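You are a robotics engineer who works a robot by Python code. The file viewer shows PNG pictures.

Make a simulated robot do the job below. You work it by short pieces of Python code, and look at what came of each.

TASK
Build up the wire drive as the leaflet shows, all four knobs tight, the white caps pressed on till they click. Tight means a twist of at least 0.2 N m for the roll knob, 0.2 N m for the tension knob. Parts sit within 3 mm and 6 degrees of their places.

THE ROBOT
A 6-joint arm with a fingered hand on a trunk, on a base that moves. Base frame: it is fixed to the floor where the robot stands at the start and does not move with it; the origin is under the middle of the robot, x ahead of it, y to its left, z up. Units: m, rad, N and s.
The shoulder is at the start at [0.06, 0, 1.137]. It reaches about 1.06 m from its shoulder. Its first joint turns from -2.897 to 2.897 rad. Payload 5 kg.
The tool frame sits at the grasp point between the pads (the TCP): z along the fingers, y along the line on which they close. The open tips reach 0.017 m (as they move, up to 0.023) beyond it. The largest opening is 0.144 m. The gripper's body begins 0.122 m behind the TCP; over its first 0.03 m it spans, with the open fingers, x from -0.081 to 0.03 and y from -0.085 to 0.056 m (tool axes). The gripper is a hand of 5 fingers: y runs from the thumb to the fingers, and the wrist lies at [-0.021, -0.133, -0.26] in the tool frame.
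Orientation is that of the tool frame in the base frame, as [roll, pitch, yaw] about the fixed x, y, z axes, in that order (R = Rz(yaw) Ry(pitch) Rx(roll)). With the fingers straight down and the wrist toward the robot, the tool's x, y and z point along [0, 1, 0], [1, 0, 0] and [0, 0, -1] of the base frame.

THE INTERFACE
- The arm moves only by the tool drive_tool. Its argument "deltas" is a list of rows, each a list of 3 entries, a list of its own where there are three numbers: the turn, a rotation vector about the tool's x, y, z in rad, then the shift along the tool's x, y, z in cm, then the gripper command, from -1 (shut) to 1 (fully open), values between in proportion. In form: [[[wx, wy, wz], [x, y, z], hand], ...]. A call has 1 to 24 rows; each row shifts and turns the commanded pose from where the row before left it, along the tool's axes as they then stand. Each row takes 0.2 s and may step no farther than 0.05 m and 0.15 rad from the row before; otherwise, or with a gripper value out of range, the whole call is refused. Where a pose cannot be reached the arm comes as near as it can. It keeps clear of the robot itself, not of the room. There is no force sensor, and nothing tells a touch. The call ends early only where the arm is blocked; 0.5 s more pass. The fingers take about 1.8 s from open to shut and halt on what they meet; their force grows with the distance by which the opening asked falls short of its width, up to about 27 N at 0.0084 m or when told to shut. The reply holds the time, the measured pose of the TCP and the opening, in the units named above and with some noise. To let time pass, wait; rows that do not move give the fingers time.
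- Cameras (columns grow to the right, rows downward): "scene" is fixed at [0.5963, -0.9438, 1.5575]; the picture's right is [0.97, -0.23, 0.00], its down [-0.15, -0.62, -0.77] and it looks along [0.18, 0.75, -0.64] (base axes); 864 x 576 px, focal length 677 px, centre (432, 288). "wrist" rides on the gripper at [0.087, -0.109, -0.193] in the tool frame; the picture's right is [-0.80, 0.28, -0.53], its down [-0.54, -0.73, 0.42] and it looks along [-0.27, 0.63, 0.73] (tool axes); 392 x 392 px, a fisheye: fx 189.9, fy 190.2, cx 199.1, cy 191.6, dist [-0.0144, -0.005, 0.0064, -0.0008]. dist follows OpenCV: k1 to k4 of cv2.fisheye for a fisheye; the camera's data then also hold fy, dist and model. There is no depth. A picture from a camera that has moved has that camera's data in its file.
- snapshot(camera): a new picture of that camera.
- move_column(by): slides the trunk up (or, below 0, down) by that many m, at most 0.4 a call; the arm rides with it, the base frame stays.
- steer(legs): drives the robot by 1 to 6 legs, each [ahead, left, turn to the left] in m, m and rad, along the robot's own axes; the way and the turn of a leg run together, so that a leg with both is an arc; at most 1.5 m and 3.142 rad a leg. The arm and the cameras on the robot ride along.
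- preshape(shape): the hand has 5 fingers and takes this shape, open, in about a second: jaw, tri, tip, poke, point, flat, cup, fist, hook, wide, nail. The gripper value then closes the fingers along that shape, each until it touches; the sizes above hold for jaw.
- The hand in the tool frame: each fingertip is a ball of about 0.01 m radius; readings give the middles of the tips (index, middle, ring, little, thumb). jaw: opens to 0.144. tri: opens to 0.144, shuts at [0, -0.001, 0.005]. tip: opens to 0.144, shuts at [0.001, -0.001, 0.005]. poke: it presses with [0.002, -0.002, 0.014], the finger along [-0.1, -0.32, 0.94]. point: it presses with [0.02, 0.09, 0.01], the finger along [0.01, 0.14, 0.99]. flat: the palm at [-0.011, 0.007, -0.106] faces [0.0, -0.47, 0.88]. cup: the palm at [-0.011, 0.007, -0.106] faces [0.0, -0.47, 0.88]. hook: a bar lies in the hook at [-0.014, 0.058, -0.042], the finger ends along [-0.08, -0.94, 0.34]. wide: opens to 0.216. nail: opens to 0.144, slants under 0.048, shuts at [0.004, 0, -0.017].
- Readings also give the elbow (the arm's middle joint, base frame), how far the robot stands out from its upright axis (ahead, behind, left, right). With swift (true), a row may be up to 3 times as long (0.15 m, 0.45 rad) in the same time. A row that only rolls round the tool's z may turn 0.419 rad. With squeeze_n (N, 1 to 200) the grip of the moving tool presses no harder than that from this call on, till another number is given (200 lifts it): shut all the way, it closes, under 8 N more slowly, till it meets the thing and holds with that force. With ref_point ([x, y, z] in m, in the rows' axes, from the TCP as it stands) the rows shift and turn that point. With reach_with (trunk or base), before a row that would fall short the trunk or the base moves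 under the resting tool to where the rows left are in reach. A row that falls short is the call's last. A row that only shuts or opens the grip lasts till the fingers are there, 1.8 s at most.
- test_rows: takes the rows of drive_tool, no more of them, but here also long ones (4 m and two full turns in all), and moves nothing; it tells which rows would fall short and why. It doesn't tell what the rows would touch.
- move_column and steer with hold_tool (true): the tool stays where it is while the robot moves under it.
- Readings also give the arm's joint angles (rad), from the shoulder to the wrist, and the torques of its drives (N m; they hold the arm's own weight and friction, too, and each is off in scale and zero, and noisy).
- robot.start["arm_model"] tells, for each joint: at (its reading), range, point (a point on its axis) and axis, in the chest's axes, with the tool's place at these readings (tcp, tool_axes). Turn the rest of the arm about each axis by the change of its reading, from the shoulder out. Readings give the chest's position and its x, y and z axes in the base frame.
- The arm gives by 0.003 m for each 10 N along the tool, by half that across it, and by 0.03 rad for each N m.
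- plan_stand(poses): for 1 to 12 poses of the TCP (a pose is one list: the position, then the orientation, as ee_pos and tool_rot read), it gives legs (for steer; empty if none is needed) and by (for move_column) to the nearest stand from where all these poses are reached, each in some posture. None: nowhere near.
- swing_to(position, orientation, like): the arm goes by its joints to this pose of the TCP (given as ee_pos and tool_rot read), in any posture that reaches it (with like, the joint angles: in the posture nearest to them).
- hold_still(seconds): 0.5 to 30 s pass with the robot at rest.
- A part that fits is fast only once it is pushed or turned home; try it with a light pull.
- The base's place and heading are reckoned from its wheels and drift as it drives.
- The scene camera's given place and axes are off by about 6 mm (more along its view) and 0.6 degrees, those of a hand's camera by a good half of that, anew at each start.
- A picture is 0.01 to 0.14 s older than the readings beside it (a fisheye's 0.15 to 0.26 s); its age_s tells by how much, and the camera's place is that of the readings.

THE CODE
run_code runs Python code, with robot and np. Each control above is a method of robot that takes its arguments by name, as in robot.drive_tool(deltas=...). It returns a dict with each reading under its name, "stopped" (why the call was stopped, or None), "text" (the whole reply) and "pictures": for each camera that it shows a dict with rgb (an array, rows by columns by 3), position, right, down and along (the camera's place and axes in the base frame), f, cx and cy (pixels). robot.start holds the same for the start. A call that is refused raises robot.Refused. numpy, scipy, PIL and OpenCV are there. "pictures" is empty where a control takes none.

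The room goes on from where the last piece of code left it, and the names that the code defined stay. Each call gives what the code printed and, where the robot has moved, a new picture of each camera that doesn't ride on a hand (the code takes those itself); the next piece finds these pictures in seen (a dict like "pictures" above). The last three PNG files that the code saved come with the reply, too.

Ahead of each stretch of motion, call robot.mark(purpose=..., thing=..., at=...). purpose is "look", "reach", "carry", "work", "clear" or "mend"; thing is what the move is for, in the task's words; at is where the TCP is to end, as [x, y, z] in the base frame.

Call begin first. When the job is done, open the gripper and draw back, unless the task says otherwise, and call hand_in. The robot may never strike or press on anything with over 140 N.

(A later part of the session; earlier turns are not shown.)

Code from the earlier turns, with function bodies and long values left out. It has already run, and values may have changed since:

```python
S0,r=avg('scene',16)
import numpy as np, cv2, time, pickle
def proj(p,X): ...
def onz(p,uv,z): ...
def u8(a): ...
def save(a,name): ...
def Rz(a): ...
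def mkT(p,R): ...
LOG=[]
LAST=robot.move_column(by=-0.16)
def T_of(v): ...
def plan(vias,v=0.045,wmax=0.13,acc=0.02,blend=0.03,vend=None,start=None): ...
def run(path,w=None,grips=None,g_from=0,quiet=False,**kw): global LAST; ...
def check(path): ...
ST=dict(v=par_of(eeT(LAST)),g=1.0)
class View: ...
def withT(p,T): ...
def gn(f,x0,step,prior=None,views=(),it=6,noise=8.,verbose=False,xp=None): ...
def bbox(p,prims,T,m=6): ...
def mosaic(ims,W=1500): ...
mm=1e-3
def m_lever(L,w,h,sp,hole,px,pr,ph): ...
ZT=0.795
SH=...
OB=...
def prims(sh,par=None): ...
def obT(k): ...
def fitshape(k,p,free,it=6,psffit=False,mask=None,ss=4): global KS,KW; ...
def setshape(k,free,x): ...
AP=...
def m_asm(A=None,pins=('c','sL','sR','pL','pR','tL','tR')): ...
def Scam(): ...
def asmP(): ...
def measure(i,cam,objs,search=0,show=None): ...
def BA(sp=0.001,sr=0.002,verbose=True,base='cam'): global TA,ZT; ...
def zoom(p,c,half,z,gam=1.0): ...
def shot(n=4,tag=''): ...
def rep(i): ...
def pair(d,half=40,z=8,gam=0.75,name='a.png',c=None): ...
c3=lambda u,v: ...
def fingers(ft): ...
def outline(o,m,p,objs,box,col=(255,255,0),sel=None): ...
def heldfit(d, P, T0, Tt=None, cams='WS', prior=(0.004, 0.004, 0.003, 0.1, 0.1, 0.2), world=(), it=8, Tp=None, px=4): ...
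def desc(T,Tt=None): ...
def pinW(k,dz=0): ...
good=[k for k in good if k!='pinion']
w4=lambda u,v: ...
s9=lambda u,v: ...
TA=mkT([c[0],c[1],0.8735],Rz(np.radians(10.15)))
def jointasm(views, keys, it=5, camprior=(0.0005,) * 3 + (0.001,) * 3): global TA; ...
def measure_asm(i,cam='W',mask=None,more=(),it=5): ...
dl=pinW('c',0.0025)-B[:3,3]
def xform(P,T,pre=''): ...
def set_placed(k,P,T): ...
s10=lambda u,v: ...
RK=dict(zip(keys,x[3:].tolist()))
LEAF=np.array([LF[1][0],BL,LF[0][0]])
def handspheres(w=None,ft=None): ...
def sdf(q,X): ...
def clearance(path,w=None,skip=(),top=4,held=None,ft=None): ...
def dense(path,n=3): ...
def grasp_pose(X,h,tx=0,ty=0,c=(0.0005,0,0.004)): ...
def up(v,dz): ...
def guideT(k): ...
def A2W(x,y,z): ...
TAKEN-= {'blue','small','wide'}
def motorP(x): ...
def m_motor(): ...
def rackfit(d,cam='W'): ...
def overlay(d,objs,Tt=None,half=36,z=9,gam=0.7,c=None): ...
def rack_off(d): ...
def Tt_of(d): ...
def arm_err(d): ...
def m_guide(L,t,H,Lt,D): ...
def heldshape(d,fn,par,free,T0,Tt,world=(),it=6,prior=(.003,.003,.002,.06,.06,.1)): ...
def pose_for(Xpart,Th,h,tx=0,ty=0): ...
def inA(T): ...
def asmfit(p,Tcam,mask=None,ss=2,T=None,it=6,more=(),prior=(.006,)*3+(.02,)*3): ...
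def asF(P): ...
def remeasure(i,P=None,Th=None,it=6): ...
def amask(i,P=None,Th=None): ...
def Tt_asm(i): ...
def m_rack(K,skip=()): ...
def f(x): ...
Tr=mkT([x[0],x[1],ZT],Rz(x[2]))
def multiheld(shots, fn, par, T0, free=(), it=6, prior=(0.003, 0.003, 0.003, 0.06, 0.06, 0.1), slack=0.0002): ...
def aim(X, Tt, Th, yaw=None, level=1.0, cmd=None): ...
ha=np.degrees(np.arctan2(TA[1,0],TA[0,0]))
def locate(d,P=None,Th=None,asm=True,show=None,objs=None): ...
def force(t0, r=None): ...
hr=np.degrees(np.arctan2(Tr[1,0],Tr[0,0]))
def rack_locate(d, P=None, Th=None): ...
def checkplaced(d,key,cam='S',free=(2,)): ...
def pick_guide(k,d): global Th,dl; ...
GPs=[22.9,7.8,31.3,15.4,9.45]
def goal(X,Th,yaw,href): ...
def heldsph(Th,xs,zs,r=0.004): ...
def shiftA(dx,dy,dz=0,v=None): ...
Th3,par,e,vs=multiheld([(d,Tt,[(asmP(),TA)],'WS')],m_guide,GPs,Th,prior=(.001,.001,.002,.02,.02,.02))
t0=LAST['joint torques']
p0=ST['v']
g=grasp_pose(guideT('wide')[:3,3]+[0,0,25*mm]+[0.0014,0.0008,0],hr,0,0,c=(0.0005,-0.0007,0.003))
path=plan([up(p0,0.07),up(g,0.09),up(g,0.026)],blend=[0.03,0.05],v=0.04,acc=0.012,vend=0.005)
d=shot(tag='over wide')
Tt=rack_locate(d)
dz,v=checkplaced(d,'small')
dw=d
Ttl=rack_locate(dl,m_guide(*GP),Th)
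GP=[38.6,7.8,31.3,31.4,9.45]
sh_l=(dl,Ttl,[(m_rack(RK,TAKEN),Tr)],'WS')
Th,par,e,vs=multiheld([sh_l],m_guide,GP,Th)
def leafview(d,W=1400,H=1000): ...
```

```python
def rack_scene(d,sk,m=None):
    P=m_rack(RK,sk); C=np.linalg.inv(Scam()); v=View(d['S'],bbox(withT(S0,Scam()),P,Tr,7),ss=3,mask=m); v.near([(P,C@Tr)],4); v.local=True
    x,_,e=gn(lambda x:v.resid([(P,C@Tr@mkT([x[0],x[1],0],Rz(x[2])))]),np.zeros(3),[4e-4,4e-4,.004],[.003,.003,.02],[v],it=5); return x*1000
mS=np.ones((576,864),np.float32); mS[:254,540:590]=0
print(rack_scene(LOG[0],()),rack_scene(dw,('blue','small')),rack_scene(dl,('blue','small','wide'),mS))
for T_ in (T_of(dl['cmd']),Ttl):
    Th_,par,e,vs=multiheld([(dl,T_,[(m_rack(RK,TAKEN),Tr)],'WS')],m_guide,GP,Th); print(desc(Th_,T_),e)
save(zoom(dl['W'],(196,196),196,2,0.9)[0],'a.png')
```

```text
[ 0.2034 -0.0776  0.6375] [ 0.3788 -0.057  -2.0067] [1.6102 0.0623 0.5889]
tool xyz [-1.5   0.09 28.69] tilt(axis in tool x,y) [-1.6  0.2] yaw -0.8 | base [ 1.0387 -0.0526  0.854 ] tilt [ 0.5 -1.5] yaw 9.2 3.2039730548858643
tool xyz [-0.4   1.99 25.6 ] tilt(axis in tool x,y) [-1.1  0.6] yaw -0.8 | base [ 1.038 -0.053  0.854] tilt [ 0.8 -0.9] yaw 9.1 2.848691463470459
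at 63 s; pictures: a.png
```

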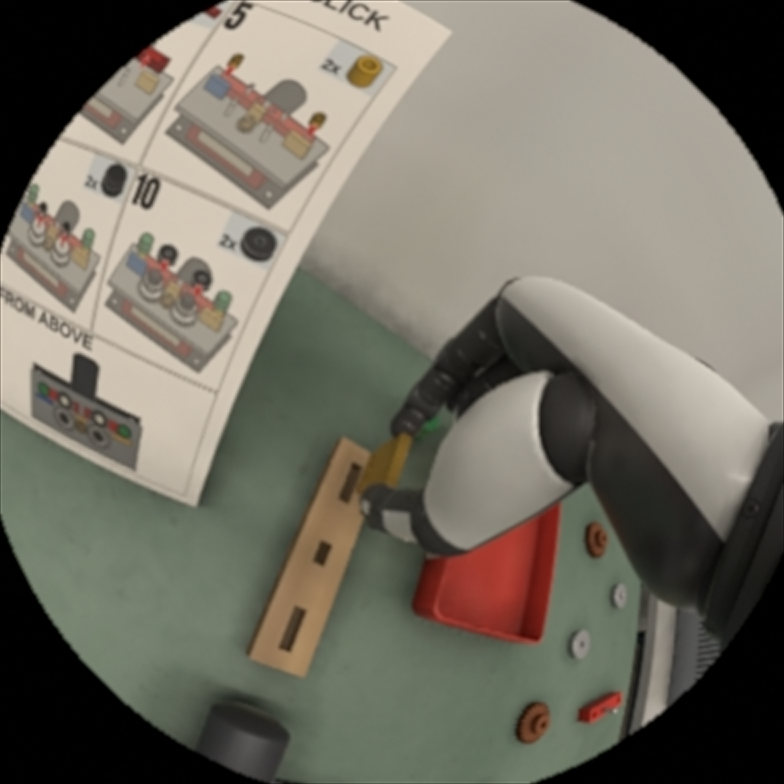

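```python
Tr=Tr@mkT([0.0014,0,0],np.eye(3))
Tb=locate(dl,asm=False)
Ttl=rack_locate(dl,m_guide(*GP),Th)
for T_ in (Tb,Ttl):
    Th_,par,e,vs=multiheld([(dl,T_,[(m_rack(RK,TAKEN),Tr)],'WS')],m_guide,GP,Th); print(desc(Th_,T_),e)
Th=Th_; sh_l=(dl,Ttl,[(m_rack(RK,TAKEN),Tr)],'WS')
g=goal(A2W(AP['xg']+0.3,-AP['yg'],9.45+5),Th,ha+90,100); p0=ST['v']
a_=up(p0,0.07); b_=g.copy(); b_[2]=0.99
path=plan([a_,b_,g],blend=[0.05,0.02],v=0.04,acc=0.012,vend=0.004)
print(len(path),clearance(dense(path),held=heldsph(Th,(-15,0,15),(-5.5,5,15,27)),ft=LAST['fingertips'])); print(check(path).split('\n')[0])
run(path)
d=shot(tag='wide over slot'); ims=[]
Tt=locate(d,m_guide(*GP),Th,show=ims); print(inA(Tt@Th))
Th2,par,e,vs=multiheld([sh_l,(d,Tt,[(asmP(),TA)],'WS')],m_guide,GP,Th); print(desc(Th2),inA(Tt@Th2),e)
save(mosaic(overlay(d,[(m_guide(*GP),Tt@Th2),(m_asm(),TA)],half=26,z=9,c=(Tt@Th)[:3,3])+ims+[v.show(3) for v in vs[2:]],1300),'a.png')
```

```text
vs cmd (mm,mrad): vis [-0.1  0.5 -0.4  0.4  0.5  1.3] ee [ 0.4 -0.3  0.1  0.6  2.6 -2. ] cam [-1.7  0.2  0.3  0.7 -2.2 -3.6]
res {} n 4
arm err by rack [-0.92   -1.6683 -3.2931] 1.8855009078979492
tool xyz [-1.83  0.34 28.8 ] tilt(axis in tool x,y) [-1.3  0.8] yaw -0.3 | base [ 1.0389 -0.0523  0.8535] tilt [ 1.  -1.2] yaw 9.7 3.24725079536438
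tool xyz [-0.31  0.96 25.59] tilt(axis in tool x,y) [-1.2  0.4] yaw -0.7 | base [ 1.0384 -0.0529  0.8538] tilt [ 0.6 -1.1] yaw 9.3 2.7383899688720703
19 [('plate', 4.9, 'held', 57), ('_tR', 10.6, 'held', 50), ('_ttR', 11.1, 'held', 49), ('_tsR', 11.4, 'F_i0', 57)]
every row is in reach
t=67.7 pos=[ 0.7509 -0.1781  0.9115] h=100.6 tilt=(-0.26,-1.15) err_mm=[-1.6 -0.4 -1.7] err_h=-0.02 w=0.0361 idx=[0.     0.0275 0.0043] th=[ 0.0003 -0.0264  0.0044] stop=None
vs cmd (mm,mrad): vis [-0.5 -0.1 -1.2 -0.3  1.   0.2] ee [-1.6 -0.4 -1.7 -0.4  3.   1.7] cam [-0.7 -0.2  0.3  1.1  1.7 -0.6]
res {'asm': [-0.1, -0.1, 0.2, -0.7, 0.9, -0.2]} n 10
asm xyz [  6.04 -81.67  13.02] tilt [0.01 0.06] yaw 89.94
tool xyz [-0.28  0.58 25.5 ] tilt(axis in tool x,y) [-0.8  1.1] yaw -0.7 asm xyz [  6.02 -82.05  13.11] tilt [-0.47  0.74] yaw 89.86 3.261669397354126
at 68 s; pictures: scene, a.png
```

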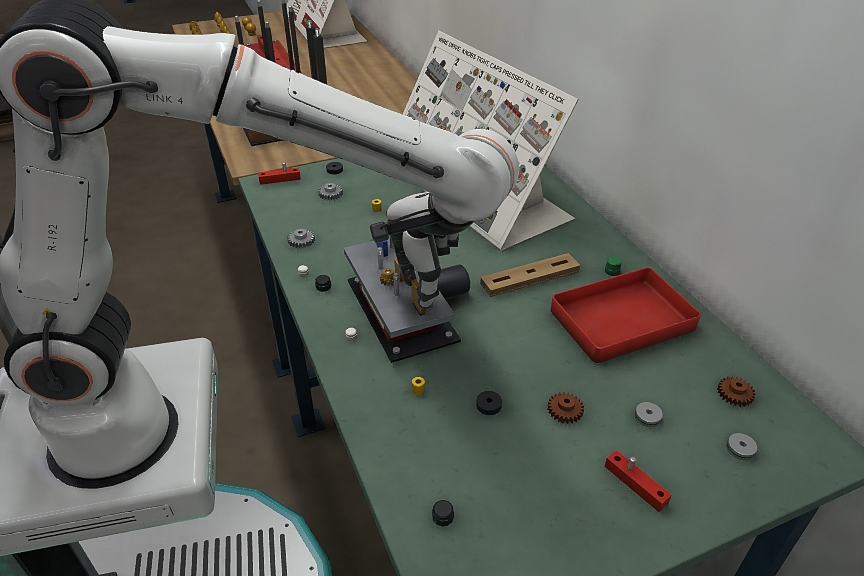

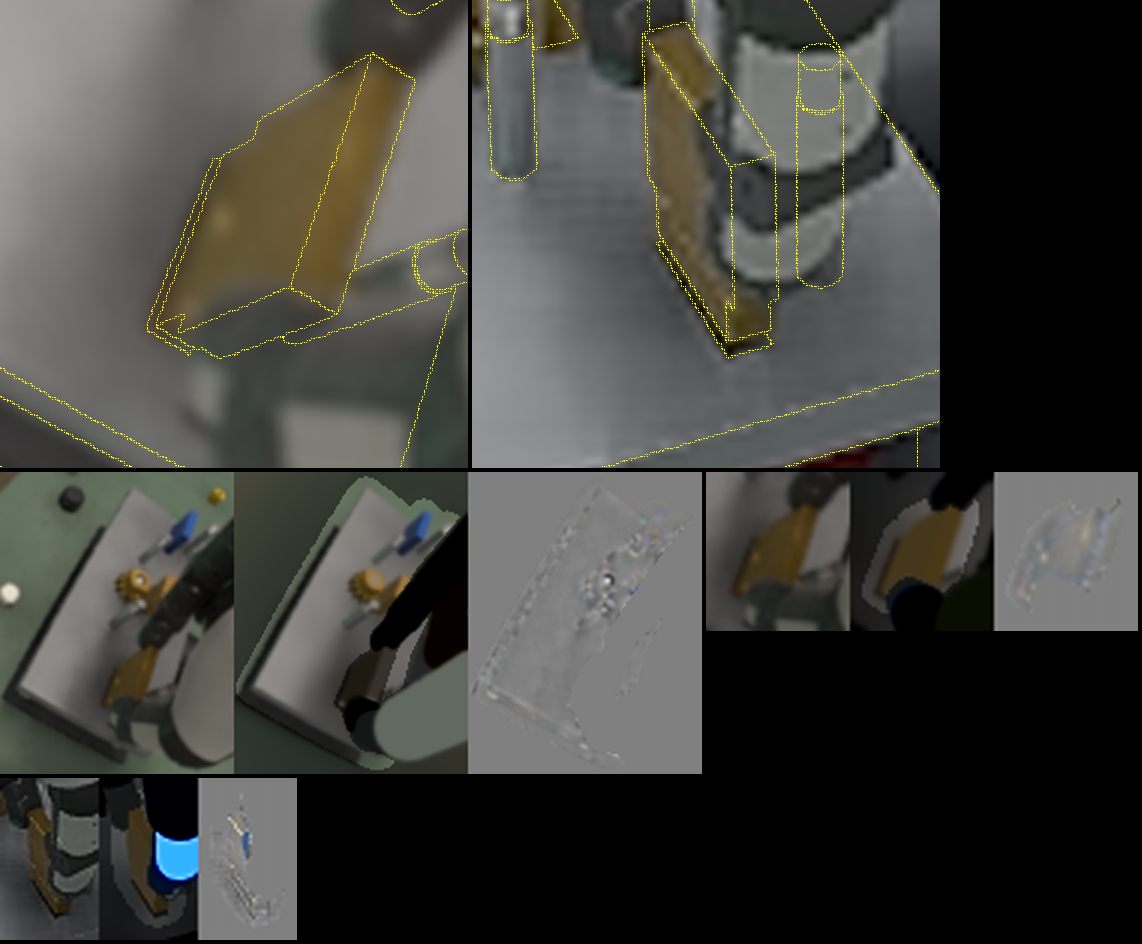

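```python
Th3,par,e,vs=multiheld([(d,Tt,[(asmP(),TA)],'WS')],m_guide,GP,Th2,prior=(.0005,.0005,.0001,.01,.01,.01)); print(desc(Th3),inA(Tt@Th3))
B=np.linalg.inv(TA)@Tt@Th3@mkT([0,0,-9.45*mm],np.eye(3)); B2=np.linalg.inv(TA)@Tt@Th2@mkT([0,0,-9.45*mm],np.eye(3)); b=(B[:3,3]+B2[:3,3])*500; print(b)
Th=Th2; t0=LAST['joint torques']; g=shiftA(0.8*(AP['xg']-b[0]),0.8*(-AP['yg']-b[1]),-1.5)
run([g,up(g,-0.0015),up(g,-0.003),up(g,-0.0045),up(g,-0.006)]); print(force(t0))
d=shot(tag='wide started'); Tt=locate(d,m_guide(*GP),Th); print(inA(Tt@Th))
save(mosaic(overlay(d,[(m_guide(*GP),Tt@Th)],half=26,z=8,c=(Tt@Th)[:3,3]),1100),'a.png')
```

```text
tool xyz [-0.15 -0.51 25.5 ] tilt(axis in tool x,y) [-0.5  1.9] yaw -0.6 asm xyz [  5.91 -83.15  13.1 ] tilt [-0.72  1.53] yaw 89.92
[  6.0624 -82.7877   3.6576]
t=69.1 pos=[ 0.7533 -0.1769  0.9058] h=100.5 tilt=(-0.26,-1.38) err_mm=[ 0.7 -0.2  0.1] err_h=-0.14 w=0.0362 idx=[0.     0.0275 0.0043] th=[ 0.0003 -0.0264  0.0044] stop=None
[-0.4 -2.8  1.9]
vs cmd (mm,mrad): vis [ 0.6  0.  -0.1 -0.8  1.9 -0.7] ee [ 0.7 -0.2  0.1 -2.4  3.  -2.3] cam [ 0.5 -0.8  0.5 -1.7  3.5 -0.7]
res {'asm': [-0.2, 0.1, 0.0, 1.0, 3.0, -0.2]} n 10
asm xyz [  7.53 -81.12   6.93] tilt [-0.53  0.79] yaw 89.83
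at 69 s; pictures: scene, a.png
```

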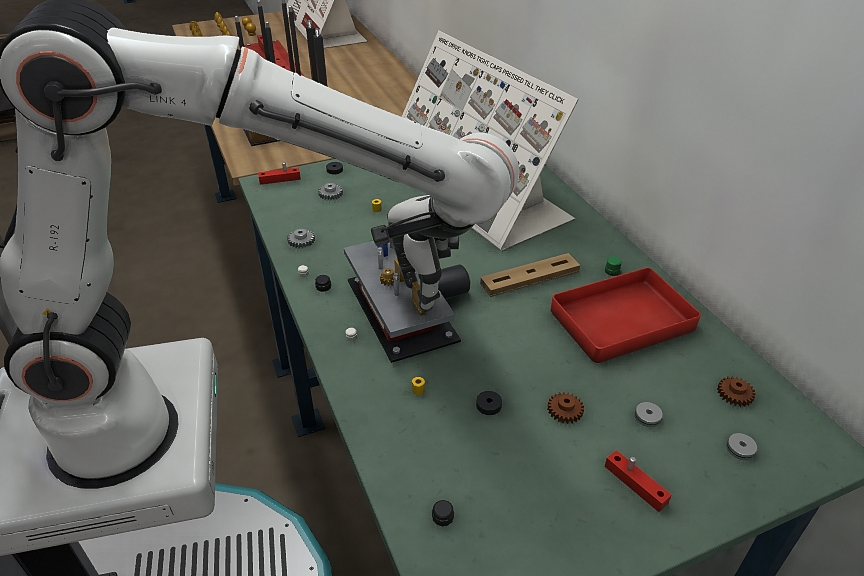

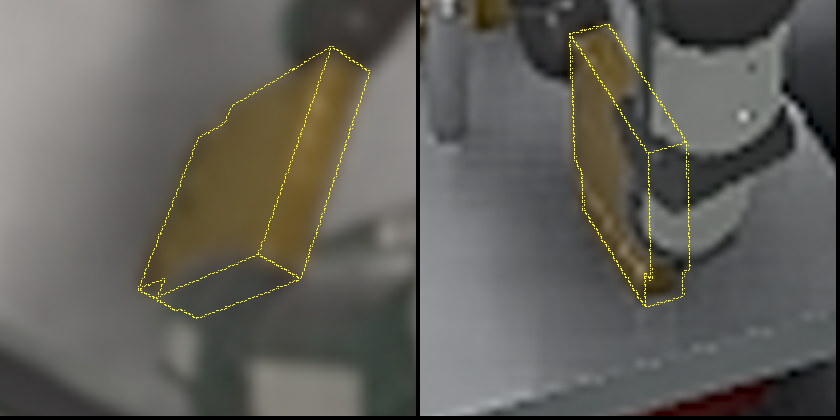

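```python
t0=LAST['joint torques']
run(plan([shiftA(-0.7,-0.3,-8.2)],v=0.003,acc=0.003)); print(force(t0))
d=shot(tag='wide seated'); p0=ST['v']
robot.mark(purpose='clear',thing='wide brass guide',at=(p0[:3]+[0,0,0.06]).tolist())
run([ST['v'].copy()],w=0.047)
set_placed('wide',m_guide(*GP)[:1],mkT([AP['xg']*mm,-AP['yg']*mm,0],Rz(np.pi/2)))
def ftw(w): 
    ft=np.array(LAST['fingertips']); ft[0]=[0.0003,w/2+0.0075,0.0053]; ft[4]=[0,-w/2-0.0105,0.0037]; return ft
print(SH['lever'][1]); t=time.time()
for side in (-1,1):
    out=[]
    for y in (22,24,26,46,48,50,52):
        for ty in (-30,-20,-10,0,10,20,30):
            for zl in (0,):
                g=grasp_pose(A2W(AP['xp'],side*y,13+zl),ha,0,ty,c=(0.0007,-0.0015,0.003))
                c=clearance([g,up(g,0.01),up(g,0.02)],ft=ftw(0.022),skip=('plate',),top=3); out.append((c[0][1],y,ty,zl,c))
    out.sort(reverse=True)
    for o in out[:6]: print(side,o[1:])
print(time.time()-t)
```

```text
t=70.0 pos=[ 0.7509 -0.1768  0.8998] h=100.5 tilt=(-0.26,-1.38) err_mm=[-1.   0.3  2.3] err_h=-0.14 w=0.0365 idx=[0.     0.0275 0.0043] th=[ 0.0003 -0.0264  0.0044] stop=None
[0.1 0.  3.6]
t=71.5 pos=[ 0.7523 -0.1764  0.8981] h=100.5 tilt=(-0.32,-1.38) err_mm=[0.4 0.7 0.6] err_h=-0.14 w=0.0449 idx=[0.0006 0.0342 0.0058] th=[-0.0007 -0.0338  0.0034] stop=None
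[87.10524994399168, 19.829056123684293, 18.618249937075163, 67.70165154257671, 4.210501206370303, -13.329672995338278, 3.8224274427197664, 38.9429940589835]
-1 (48, 10, 0, [('wideg', 1.4, 'F_t1', 0), ('_tsR', 2.4, 'F_t2', 0), ('_sR', 3.0, 'F_t1', 0)])
-1 (26, -20, 0, [('smallg', 1.0, 'F_t1', 0), ('_sR', 3.4, 'F_t1', 0), ('_tsR', 3.9, 'F_t1', 0)])
-1 (24, -10, 0, [('smallg', 1.0, 'F_t1', 0), ('_tsR', 1.7, 'F_t2', 0), ('_sR', 2.3, 'F_t1', 0)])
-1 (46, 10, 0, [('_tsR', 0.5, 'F_t2', 0), ('_sR', 1.2, 'F_t1', 0), ('wideg', 3.3, 'F_t1', 0)])
-1 (46, 20, 0, [('_ttR', 0.2, 'F_c', 0), ('wideg', 1.3, 'F_t1', 0), ('_sR', 4.0, 'F_t1', 0)])
-1 (50, 0, 0, [('_tsR', 0.1, 'F_t2', 0), ('wideg', 1.4, 'F_t1', 0), ('_sR', 1.9, 'F_t1', 0)])
1 (46, -20, 0, [('blueg', 2.3, 'F_t1', 0), ('_sL', 2.8, 'F_t1', 0), ('_tsL', 3.3, 'F_t1', 0)])
1 (48, -10, 0, [('_tsL', 1.1, 'F_t2', 0), ('_sL', 1.8, 'F_t1', 0), ('blueg', 2.7, 'F_t1', 0)])
1 (26, 10, 0, [('_tsL', 1.1, 'F_t2', 0), ('smallg', 1.7, 'F_t1', 0), ('_sL', 1.7, 'F_t1', 0)])
1 (52, 0, 0, [('_tsL', 0.7, 'F_t2', 0), ('blueg', 0.8, 'F_t1', 0), ('_sL', 2.5, 'F_t1', 0)])
1 (50, -10, 0, [('blueg', 0.7, 'F_t1', 0), ('_tsL', 3.1, 'F_t2', 0), ('_sL', 3.6, 'F_t1', 0)])
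1 (48, -20, 0, [('blueg', 0.7, 'F_t1', 0), ('_sL', 4.6, 'F_t1', 0), ('_tsL', 5.1, 'F_t1', 0)])
1.4948124885559082
at 72 s; pictures: scene
```

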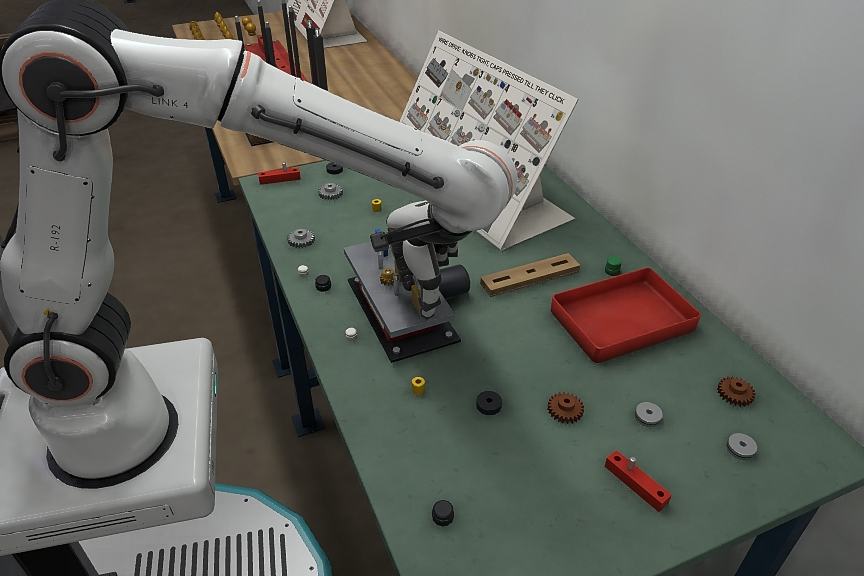

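```python
Sc=withT(S0,Scam())
x,e,v=fitshape('leverR',Sc,list(range(8))); print(x,e,OB['leverR']); setshape('leverR',list(range(8)),x)
SH['lever'][1][3]=AP['yt']-AP['yp']
def lever_grasp(k,side,ty,dy=47.5,err=np.zeros(3)):
    T=obT(k); X=(T@np.array([(dy-(AP['yt']+AP['yp'])/2)*mm,0,0.0135,1]))[:3]-err
    h=np.degrees(OB[k][3])-side*90
    return grasp_pose(X,h,0,ty,c=(0.0005,-0.0012,0.003))
g=lever_grasp('leverR',-1,12); print(g,np.degrees(g[3])); p0=ST['v']
path=plan([up(p0,0.07),up(g,0.11),up(g,0.03)],blend=[0.03,0.06],v=0.045,acc=0.014,vend=0.005)
print(len(path),clearance(dense(path),w=0.04)); print(check(path).split('\n')[0])
robot.mark(purpose='reach',thing='red lever',at=g[:3].tolist())
run(path,w=0.034,g_from=5)
d=shot(tag='over leverR'); Tt=locate(d,asm=False)
dz,v=checkplaced(d,'wide'); print('wide dz',dz)
print(desc(np.linalg.inv(Tt)@obT('leverR')))
save(mosaic(overlay(d,[(fingers(d['rd']['fingertips']),Tt),(prims('lever'),obT('leverR'))],half=45,z=5)+[v.show(4)],1400),'a.png')
```

```text
[  0.9677  -0.5006  -1.1259  87.3436  19.8953  18.6813  67.8492   4.2392 -13.4182   3.7872  38.91  ] 3.670926570892334 ['lever', 0.9677515846435127, -0.5005637950279326, np.float64(-1.125495600608212)]
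[ 0.9683 -0.4991  0.8209  0.4449  0.      0.2094] 25.493161451095276
16 [('wideg', 1.2, 'F_i0', 0), ('_tsR', 4.2, 'F_i1', 0), ('_sR', 7.0, 'F_i1', 0), ('plate', 9.1, 'F_tn', 0)]
every row is in reach
t=75.7 pos=[ 0.9705 -0.4982  0.8507] h=25.3 tilt=(-0.03,11.92) err_mm=[ 2.2  0.9 -0.2] err_h=-0.16 w=0.0319 idx=[-0.0003  0.0269  0.0061] th=[ 0.     -0.0278  0.0049] stop=None
vs cmd (mm,mrad): vis [-0.6 -0.1 -0.1 -0.8  0.1  0.1] ee [ 2.2  0.9 -0.2 -2.7 -0.6 -1.4] cam [ 0.   0.4  0.6 -1.1 -2.4 -1.2]
res {} n 4
wide dz [-0.87]
tool xyz [-10.92  -0.43  45.44] tilt(axis in tool x,y) [11.9 -0. ] yaw -90.0
at 76 s; pictures: scene, a.png
```

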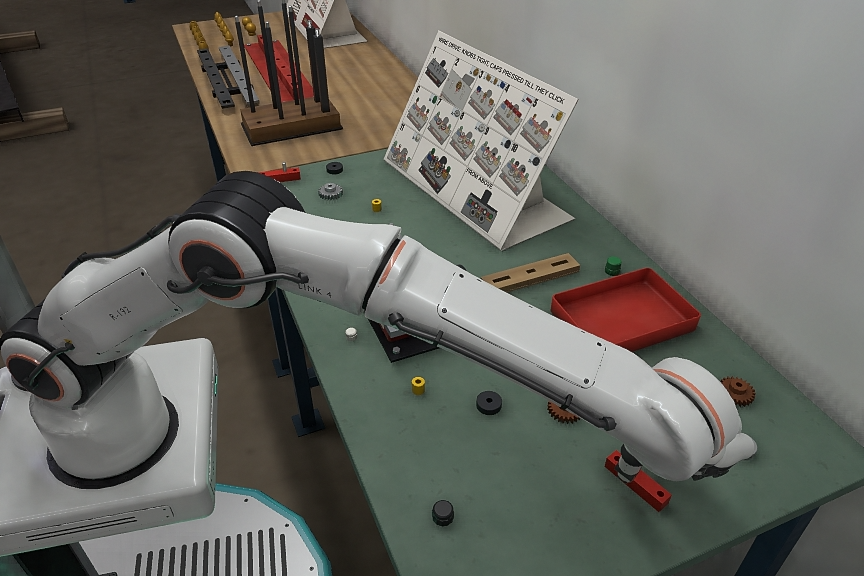

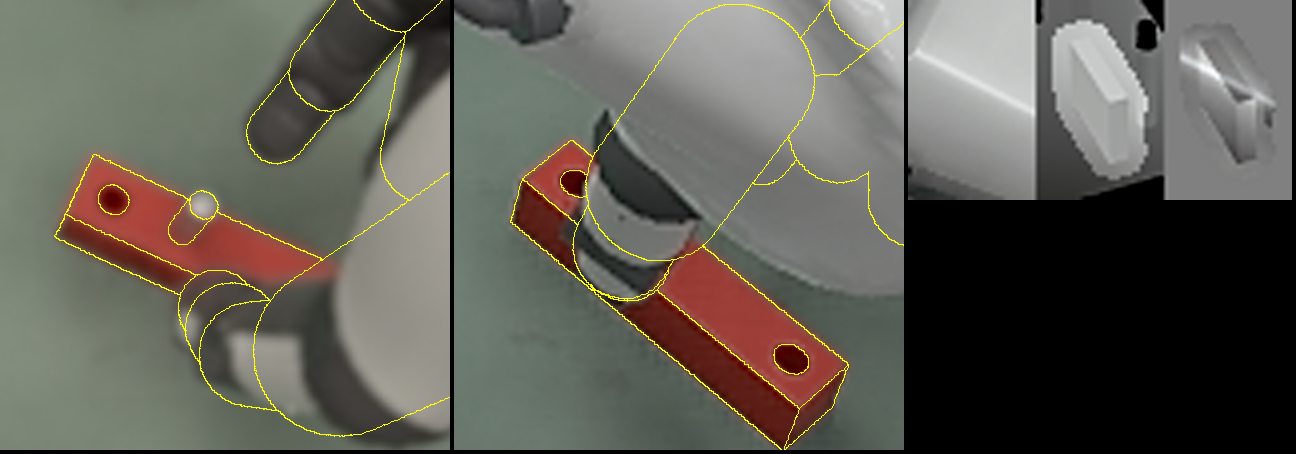

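```python
g=lever_grasp('leverR',-1,12,err=arm_err(d))
run(plan([up(g,0.02),g],v=0.012,acc=0.006,blend=0.005)); t0=LAST['joint torques']
run([ST['v'].copy()],w=0,squeeze_n=18); print(force(t0))
dg=shot(tag='leverR gripped'); TAKEN.add('leverR')
Ttg=locate(dg,asm=False); Th=np.linalg.inv(Ttg)@obT('leverR'); print(desc(Th))
LP=list(SH['lever'][1]); Th,par,e,vs=multiheld([(dg,Ttg,[],'WS')],m_lever,LP,Th,prior=(.002,.002,.001,.02,.02,.03)); print(desc(Th,Ttg),e)
YL=(AP['yt']+AP['yp'])/2
g=goal(A2W(AP['xp'],-YL,AP['ht']+4),Th,ha-90,10); p0=ST['v']
b_=up(g,0.035)
path=plan([up(p0,0.13),b_,g],blend=[0.08,0.03],v=0.04,acc=0.012,vend=0.004)
print(len(path),clearance(dense(path),held=heldsph(Th,(-35,-20,0,20,35),(9,),0.011),ft=LAST['fingertips'])); print(check(path).split('\n')[0])
robot.mark(purpose='carry',thing='red lever',at=(g[:3]-[0,0,0.051]).tolist())
run(path)
d=shot(tag='leverR over stud'); ims=[]
Tt=locate(d,m_lever(*LP),Th,show=ims); print(inA(Tt@Th))
Th2,par,e,vs=multiheld([(d,Tt,[(asmP(),TA)],'WS')],m_lever,LP,Th); print(desc(Th2),inA(Tt@Th2),e)
save(mosaic(overlay(d,[(m_lever(*LP),Tt@Th2),(m_asm(),TA)],half=44,z=6,c=(Tt@Th)[:3,3])+[v.show(3) for v in vs],1300),'a.png')
```

```text
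t=77.0 pos=[ 0.9699 -0.4992  0.8211] h=25.3 tilt=(-0.03,12.03) err_mm=[ 0.9 -0.3  0.6] err_h=-0.16 w=0.0319 idx=[-0.0003  0.0269  0.0061] th=[ 0.     -0.0278  0.0049] stop=None
t=78.5 pos=[ 0.9698 -0.4993  0.8209] h=25.3 tilt=(-0.03,11.92) err_mm=[ 0.8 -0.4  0.4] err_h=-0.16 w=0.0132 idx=[0.0018 0.0152 0.0062] th=[ 0.0002 -0.0201  0.0041] stop=None
[ 0.5 -0.1 -0.9]
vs cmd (mm,mrad): vis [-1.5  0.6  0.2 -0.4 -0.1  0.3] ee [ 0.8 -0.4  0.4 -2.7 -0.6 -1.4] cam [-0.8 -0.4  0.5 -0.2 -3.7 -2. ]
res {} n 4
tool xyz [-5.96 -0.43 17.82] tilt(axis in tool x,y) [11.9  0. ] yaw -90.0
tool xyz [-5.8  -1.24 18.87] tilt(axis in tool x,y) [11.5 -0.3] yaw -87.8 | base [ 0.9672 -0.5004  0.801 ] tilt [-0.1 -0.6] yaw -62.4 4.230224609375
17 [('table', -3.4, 'held', 0), ('_ttR', 2.0, 'held', 51), ('_tR', 10.9, 'held', 51), ('wideg', 21.5, 'held', 51)]
every row is in reach
t=83.1 pos=[ 0.7657 -0.1388  0.9409] h=7.8 tilt=(0.26,11.57) err_mm=[-1.2  0.9 -0.6] err_h=0.03 w=0.0116 idx=[0.0029 0.0154 0.0061] th=[ 0.0002 -0.0201  0.0041] stop=None
vs cmd (mm,mrad): vis [-0.6  0.4 -2.   3.1 -1.7  1. ] ee [-1.2  0.9 -0.6  0.5 -0.8  0.8] cam [-0.4  0.4  0.6  3.9 -1.6  0.6]
res {'asm': [0.1, -0.0, -0.3, 3.7, -2.5, 1.0]} n 8
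asm xyz [ 24.75 -49.11  49.34] tilt [-0.1  -0.05] yaw -89.91
tool xyz [-4.64 -1.81 17.35] tilt(axis in tool x,y) [11.1 -0.1] yaw -87.2 asm xyz [ 24.22 -48.27  51.06] tilt [ 0.07 -0.42] yaw -89.33 4.45689058303833
at 83 s; pictures: scene, a.png
```

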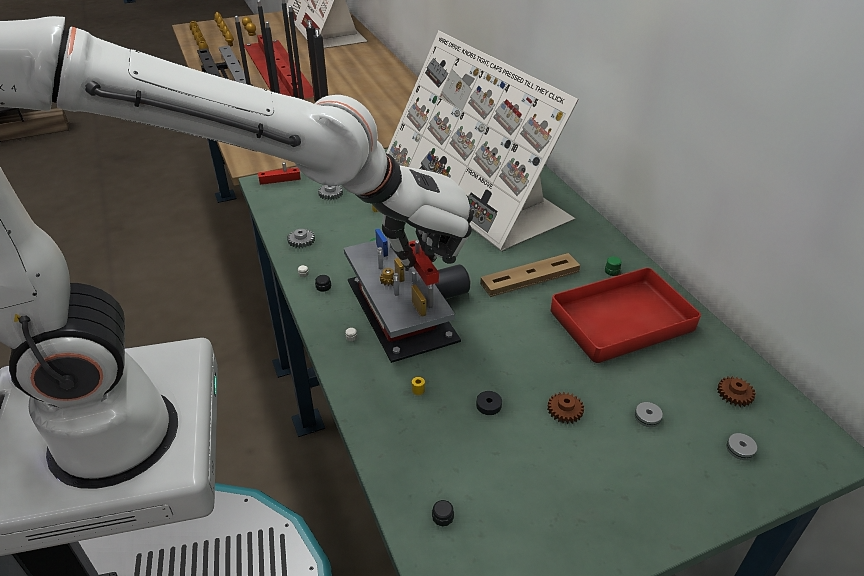

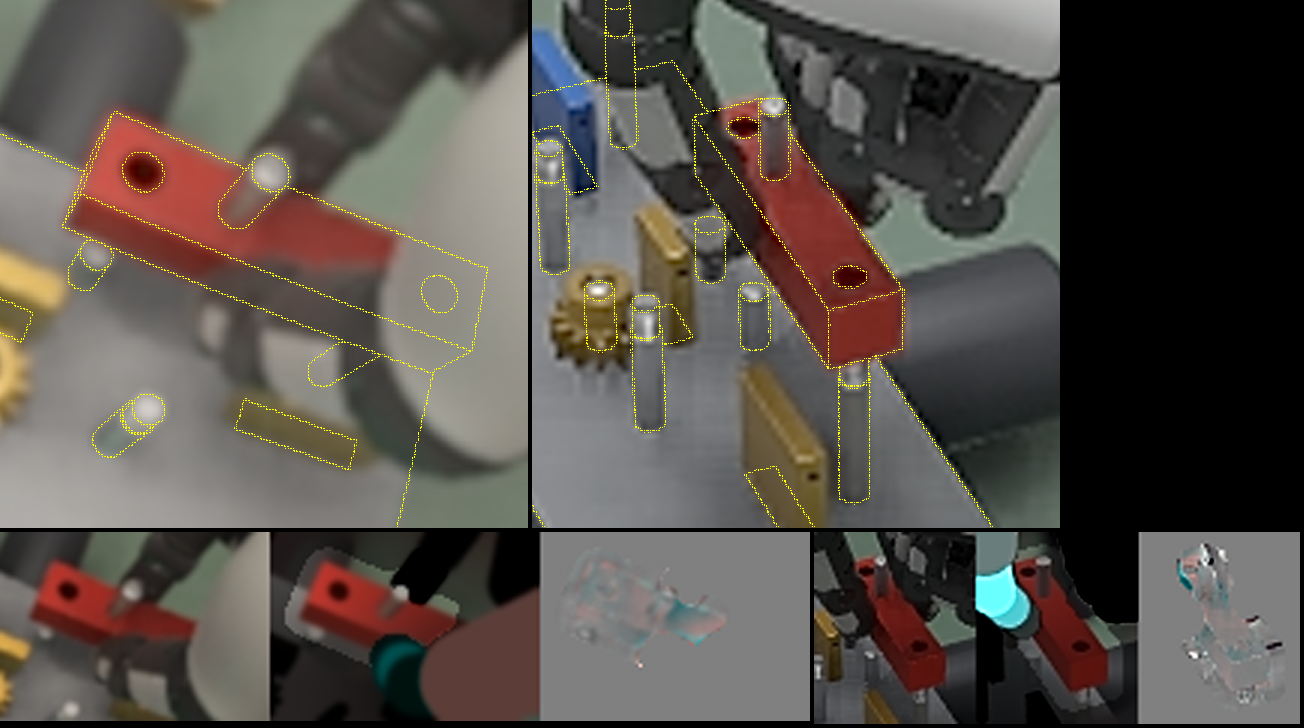

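```python
Th=Th2
g=aim(A2W(AP['xp'],-YL,AP['ht']+1.2),Tt,Th,ha-90)
run([ST['v']*0.3+g*0.7+[0,0,0.0008,0,0,0],g])
d=shot(tag='leverR at stud'); Tt=locate(d,m_lever(*LP),Th); print(inA(Tt@Th))
Th,par,e,vs=multiheld([(d,Tt,[(asmP(),TA)],'WS')],m_lever,LP,Th,prior=(.001,.001,.001,.02,.02,.02)); print(desc(Th),inA(Tt@Th),e)
def holes(Tt,Th,z=0):
    B=np.linalg.inv(TA)@Tt@Th; return [np.round((B@np.array([s*LP[3]/2*mm,0,z,1]))[:3]*1000,2) for s in (-1,1)]
print(holes(Tt,Th),AP['xp'],AP['yp'],AP['yt'])
```

```text
t=83.7 pos=[ 0.7684 -0.1395  0.9392] h=7.0 tilt=(0.66,11.12) err_mm=[0.2 1.3 0.4] err_h=-0.06 w=0.0117 idx=[0.0029 0.0154 0.0061] th=[ 0.0022 -0.0199  0.0037] stop=None
vs cmd (mm,mrad): vis [-0.6  0.7 -0.3  5.5 -0.6  5.2] ee [ 0.2  1.3  0.4 -1.   7.7  0. ] cam [ 0.1  1.2  1.3 -0.1  3.6 -0.4]
res {'asm': [0.2, -0.0, -0.4, 6.3, -2.3, 2.7], 'yelL': [-0.4, -0.2], 'capL': [-0.4, 0.1]} n 8
asm xyz [ 25.26 -49.32  50.84] tilt [ 0.05 -0.25] yaw -89.90
tool xyz [-4.55 -1.51 18.97] tilt(axis in tool x,y) [11.  -0.1] yaw -89.4 asm xyz [ 25.57 -48.93  49.27] tilt [ 0.06 -0.38] yaw -92.08 4.670166969299316
[array([ 26.79, -15.24,  49.5 ]), array([ 24.34, -82.62,  49.05])] 25.22718106773316 15.998796774019947 83.42599510613138
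at 84 s; pictures: scene
```

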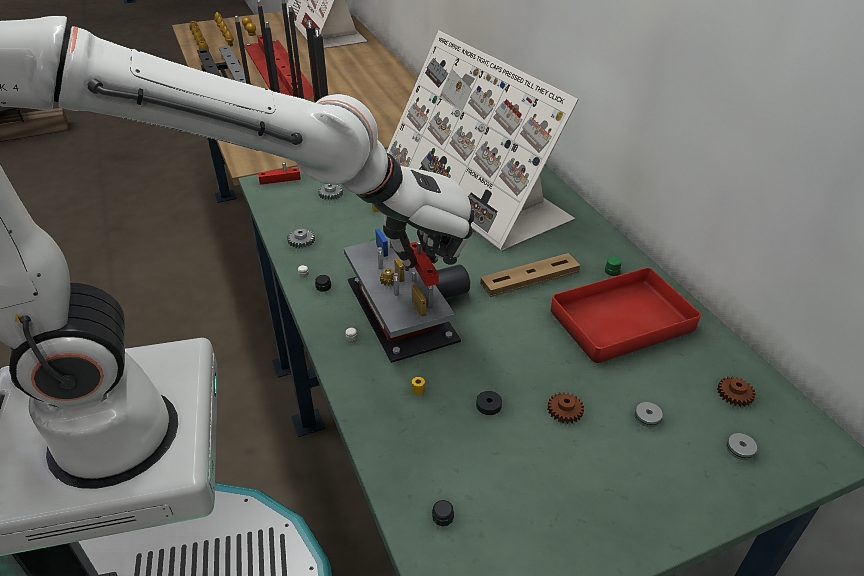

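```python
i=len(LOG)-1
v,r=remeasure(i,m_lever(*LP),Th,it=8); print(r['x']*1000); D=BA(verbose=0); Tt=rep(i); print(np.round(D[(i,'W','asm')],1))
for T_ in (Tt,Tt_asm(i)):
    Th_,par,e,vs=multiheld([(d,T_,[(asmP(),TA)],'WS')],m_lever,LP,Th,prior=(.002,.002,.002,.02,.02,.02)); print(desc(Th_),inA(T_@Th_),e,holes(T_,Th_))
save(mosaic([v.show(2)]+[v.show(4) for v in vs],1300),'a.png')
```

```text
[ 0.0607  0.1274 -0.2397 -3.6872 -0.4066 -1.4393]
vs cmd (mm,mrad): vis [-0.6  0.6  0.1  5.3  0.2  5.4] ee [ 0.2  1.3  0.4 -1.   7.7  0. ] cam [ 0.1  1.2  1.3 -0.1  3.6 -0.4]
[ 0.  -0.1 -0.1  3.4 -0.5  1.5]
tool xyz [-4.63 -1.42 19.48] tilt(axis in tool x,y) [10.8  0.2] yaw -89.4 asm xyz [ 25.6  -48.94  49.15] tilt [ 0.42 -0.54] yaw -92.09 4.5949387550354 [array([ 26.83, -15.25,  49.46]), array([ 24.37, -82.63,  48.83])]
tool xyz [-4.57 -1.61 19.  ] tilt(axis in tool x,y) [11.   0.2] yaw -89.5 asm xyz [ 25.49 -49.2   49.33] tilt [ 0.38 -0.53] yaw -92.06 4.550520420074463 [array([ 26.71, -15.51,  49.63]), array([ 24.28, -82.89,  49.02])]
at 84 s; pictures: a.png
```

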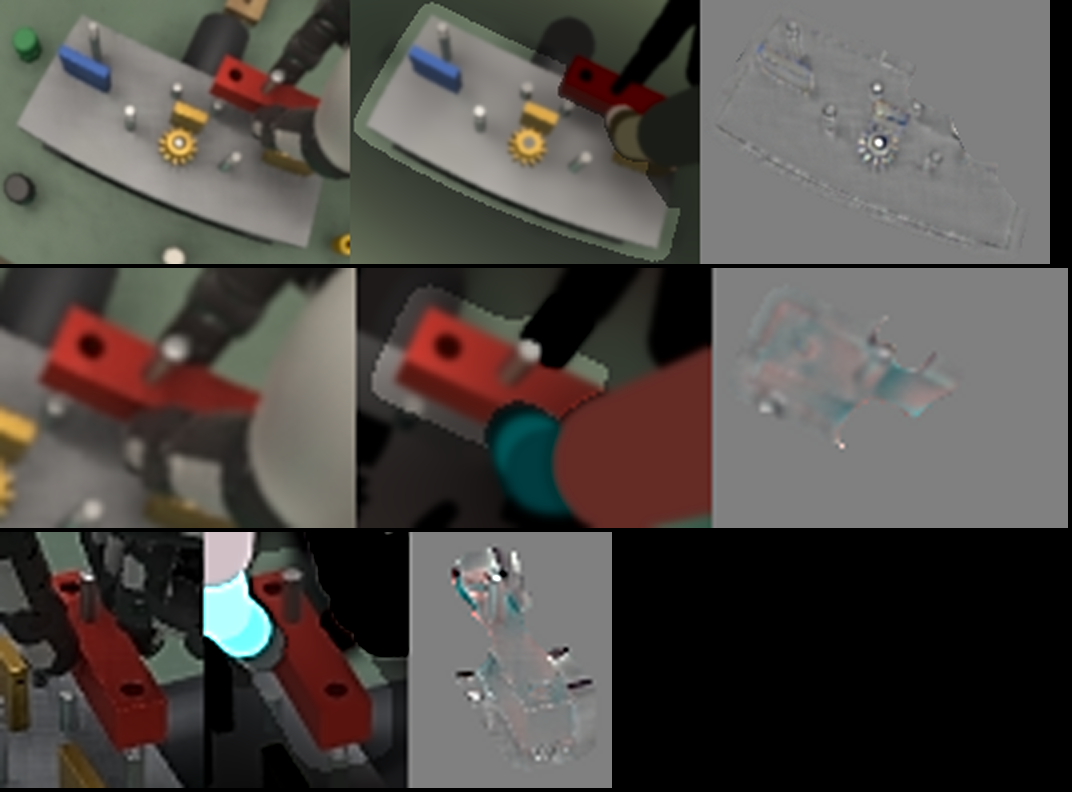

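```python
Th=Th_; Tt=Tt_asm(i); t0=LAST['joint torques']
g=aim(A2W(AP['xp'],-YL-0.1,AP['ht']+1.5),Tt,Th,ha-90)
run([g,up(g,-0.001),up(g,-0.003),up(g,-0.0055),up(g,-0.008)]); F=force(t0); print(F)
if F[2]<5:
    run(plan([up(g,-0.029)],v=0.006,acc=0.004)); print(force(t0))
d=shot(tag='leverR on stud'); Tt=locate(d,m_lever(*LP),Th); print(inA(Tt@Th))
Th,par,e,vs=multiheld([(d,Tt,[(asmP(),TA)],'WS')],m_lever,LP,Th,prior=(.002,.002,.002,.03,.03,.03)); print(desc(Th),inA(Tt@Th),e,holes(Tt,Th))
pair(d,half=40,z=6,c=(Tt@Th)[:3,3]);
```

```text
t=85.0 pos=[ 0.7684 -0.1414  0.9305] h=9.0 tilt=(-0.09,10.77) err_mm=[ 0.6 -0.1  0.3] err_h=-0.14 w=0.0117 idx=[0.0029 0.0154 0.0061] th=[ 0.0022 -0.0199  0.0037] stop=None
[ 0.7  0.3 -0.5]
t=86.2 pos=[ 0.7668 -0.1402  0.9096] h=9.0 tilt=(-0.09,10.77) err_mm=[-1.   1.1  0.4] err_h=-0.14 w=0.0117 idx=[0.0032 0.0157 0.0062] th=[ 0.0014 -0.0193  0.0034] stop=None
[ 2.   1.  -0.7]
vs cmd (mm,mrad): vis [ 0.2 -0.2  2.1 -1.2 -0.2  1.7] ee [-1.   1.1  0.4 -2.4  1.7  3. ] cam [-2.1  0.7  2.  -0.3  0.1  0.2]
res {'asm': [0.1, -0.1, -0.2, 3.9, -1.6, 0.8], 'yelR': [0.4, 0.0]} n 8
asm xyz [ 25.89 -50.59  22.03] tilt [-0.    0.41] yaw -90.52
tool xyz [-4.45 -1.52 20.46] tilt(axis in tool x,y) [10.6  0.2] yaw -90.8 asm xyz [ 25.99 -50.19  20.62] tilt [ 0.04 -0.03] yaw -91.77 4.8034563064575195 [array([ 27.04, -16.5 ,  20.64]), array([ 24.95, -83.89,  20.6 ])]
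at 86 s; pictures: scene, a.png
```

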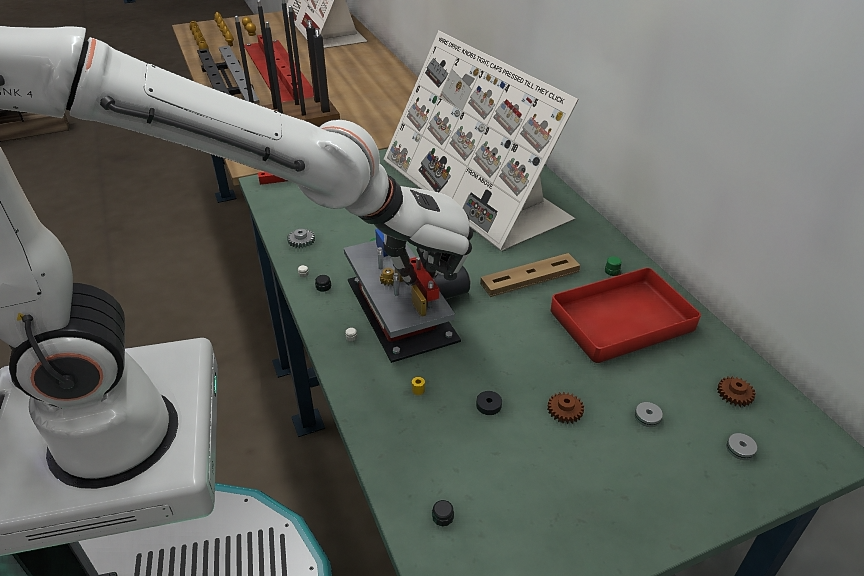

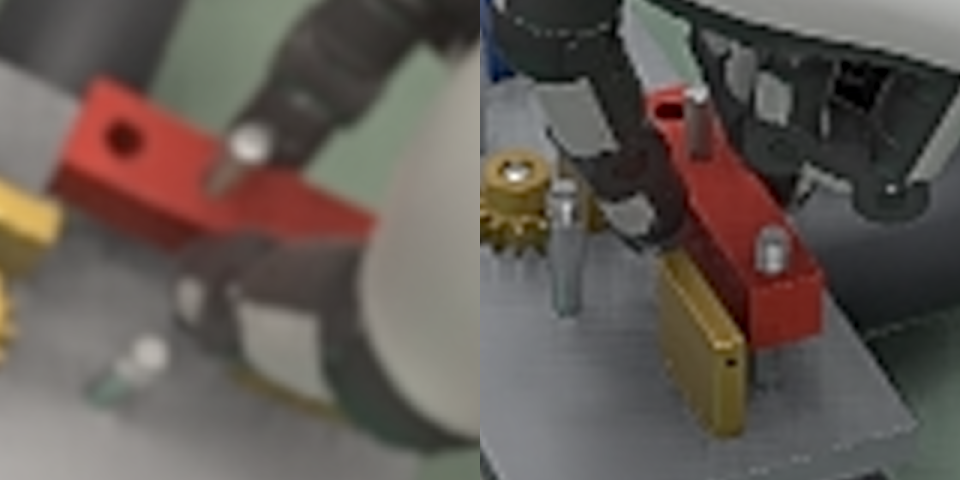

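```python
t0=LAST['joint torques']
g=aim(A2W(AP['xp']+0.05,-YL-0.1,19.6),Tt,Th,ha-90.3,level=0); print((g-ST['v'])*1000)
run([g,up(g,-0.001),up(g,-0.0025),up(g,-0.0045),up(g,-0.007)]); F=force(t0); print(F)
d=shot(tag='leverR on pivot'); Tt=locate(d,m_lever(*LP),Th); print(inA(Tt@Th))
Th,par,e,vs=multiheld([(d,Tt,[(asmP(),TA)],'WS')],m_lever,LP,Th,prior=(.002,.002,.002,.05,.05,.03)); print(desc(Th),inA(Tt@Th),e,holes(Tt,Th))
print(clearance([up(ST['v'],-z) for z in (0,0.004,0.008)],ft=LAST['fingertips']),clearance([up(ST['v'],-0.012)],ft=ftw(0.025)))
pair(d,half=40,z=6,c=(Tt@Th)[:3,3]);
```

```text
[-0.7949  0.2787 -1.0236 24.812   0.     -0.    ]
t=87.6 pos=[ 0.7678 -0.1409  0.9014] h=10.4 tilt=(-0.03,10.54) err_mm=[0.8 0.1 0.3] err_h=-0.13 w=0.0116 idx=[0.0025 0.0154 0.0056] th=[ 0.0014 -0.0193  0.0034] stop=None
[ 0.6 -0.9 -1. ]
vs cmd (mm,mrad): vis [ 0.4  0.  -0.3 -0.9 -1.5 -0.6] ee [ 0.8  0.1  0.3 -2.2  2.7 -1. ] cam [ 0.7 -0.6  0.3 -2.8  0.4 -1.4]
res {'asm': [0.0, -0.1, -0.1, 1.6, -2.0, 0.5]} n 8
asm xyz [ 25.49 -49.74  10.01] tilt [-0.04  0.1 ] yaw -90.35
tool xyz [-3.68 -1.72 18.97] tilt(axis in tool x,y) [9.8 0.4] yaw -90.6 asm xyz [ 25.28 -49.27  11.62] tilt [ 0.15 -0.7 ] yaw -90.22 4.608692646026611 [array([ 25.41, -15.56,  12.03]), array([ 25.15, -82.98,  11.21])]
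[('wideg', 2.3, 'F_t1', 2), ('_tsR', 3.1, 'F_t2', 2), ('_sR', 4.9, 'F_t1', 2), ('plate', 9.3, 'F_tn', 2)] [('wideg', 1.7, 'F_t1', 0), ('_tsR', 2.7, 'F_t2', 0), ('_sR', 3.1, 'F_t1', 0), ('plate', 4.7, 'F_tn', 0)]
at 88 s; pictures: scene, a.png
```

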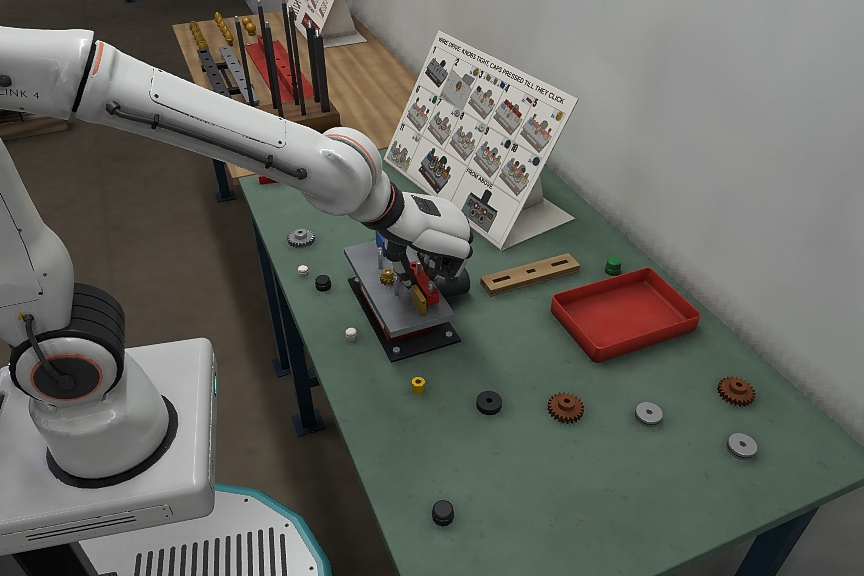

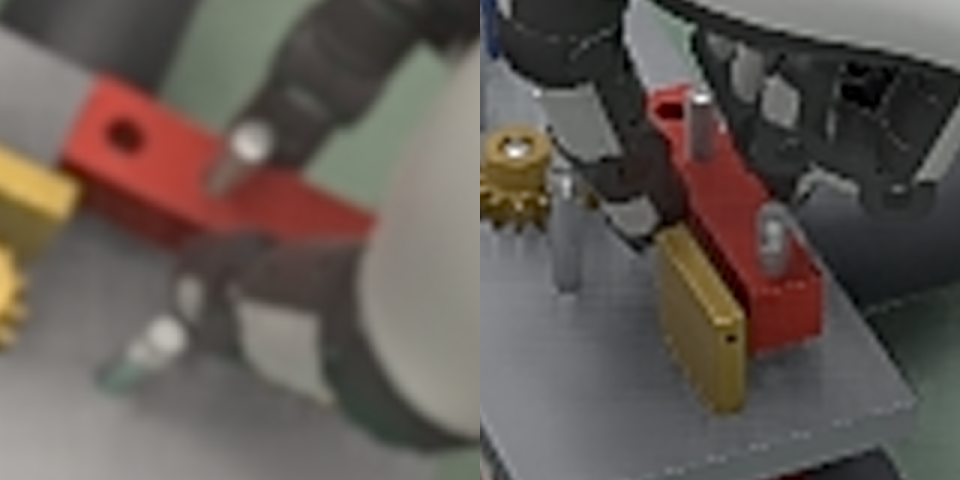

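```python
t0=LAST['joint torques']
run(plan([up(ST['v'],-0.0123)],v=0.004,acc=0.003)); print(force(t0))
d=shot(tag='leverR seated'); p0=ST['v']
robot.mark(purpose='clear',thing='red lever',at=(p0[:3]+[0,0,0.06]).tolist())
run([ST['v'].copy()],w=0.026)
set_placed('levR',m_lever(*LP),mkT([AP['xp']*mm,-YL*mm,0],Rz(-np.pi/2)))
Sc=withT(S0,Scam())
for k in ('leverL','brollL'):
    OB[k][1:3]=(onz(Sc,proj(S0,[OB[k][1],OB[k][2],0.795]),ZT)[:2]).tolist()
    o=OB[k]; P=prims(o[0]); C=np.linalg.inv(Scam()); v=View(S0,bbox(Sc,P,obT(k),8)); v.near([(P,C@obT(k))],5)
    f=lambda x:v.resid([(P,C@mkT([x[0],x[1],ZT],Rz(x[2])))])
    x,_,e=gn(f,o[1:4],[4e-4,4e-4,.01],[.01,.01,.1],[v],it=3); v.local=True; x,_,e=gn(f,x,[4e-4,4e-4,.01],[.01,.01,.1],[v],it=5); o[1:4]=x.tolist(); print(k,x,e)
g=lever_grasp('leverL',1,-16,dy=47); print(g,np.degrees(g[3]))
path=plan([up(p0,0.085),up(g,0.13),up(g,0.032)],blend=[0.025,0.07],v=0.045,acc=0.014,vend=0.005)
print(len(path),clearance(dense(path),w=0.026,skip=('levRlev',))); print(check(path).split('\n')[0])
robot.mark(purpose='reach',thing='red lever',at=g[:3].tolist())
run(path,w=0.036,g_from=6)
d=shot(tag='over leverL'); good+=['leverL','brollL']; measure(0,'S',['leverL','brollL']); Tt=locate(d,asm=False)
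for k in ('wide','levR'): print(k,checkplaced(d,k)[0])
print(desc(np.linalg.inv(Tt)@obT('leverL')),OB['leverL'])
save(mosaic(overlay(d,[(fingers(d['rd']['fingertips']),Tt),(prims('lever'),obT('leverL'))],half=45,z=5),1400),'a.png')
```

```text
t=88.7 pos=[ 0.7672 -0.1407  0.8908] h=10.5 tilt=(-0.15,10.54) err_mm=[0.2 0.3 2. ] err_h=-0.07 w=0.0116 idx=[0.0019 0.0163 0.006 ] th=[ 0.0014 -0.0193  0.0034] stop=None
[1.6 1.6 4. ]
t=90.2 pos=[ 0.7666 -0.1417  0.8887] h=10.4 tilt=(-0.03,10.54) err_mm=[-0.4 -0.7 -0.1] err_h=-0.13 w=0.0281 idx=[0.001  0.0243 0.0056] th=[ 0.0006 -0.0259  0.0035] stop=None
leverL [0.5669 0.3823 3.1645] 4.410200119018555
brollL [0.6874 0.3964 0.    ] 3.973088026046753
[ 0.5693  0.3836  0.8175  1.5937  0.     -0.2793] 91.31221105138627
19 [('wideg', 2.0, 'F_t1', 0), ('_tsR', 2.6, 'F_t2', 0), ('_sR', 2.8, 'F_t1', 0), ('plate', 4.1, 'F_tn', 0)]
every row is in reach
t=94.5 pos=[0.5707 0.3853 0.8503] h=91.3 tilt=(-0.09,-16.10) err_mm=[1.4 1.7 0.8] err_h=-0.02 w=0.0347 idx=[0.0003 0.0272 0.0059] th=[-0.001  -0.0288  0.0042] stop=None
vs cmd (mm,mrad): vis [ 1.4 -1.1  1.   0.9  0.7 -0.8] ee [ 1.4  1.7  0.8 -0.3 -1.6 -1.7] cam [ 0.5  1.3  1.3 -0.1 -1.4 -2.1]
res {'gearB': [0.1, 0.4]} n 3
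wide [0.14]
levR [0.2]
tool xyz [18.25  0.51 48.56] tilt(axis in tool x,y) [-15.8  -0. ] yaw 90.0 ['lever', 0.5665315614208649, 0.38279263126686247, 3.16449505691754]
at 94 s; pictures: scene, a.png
```

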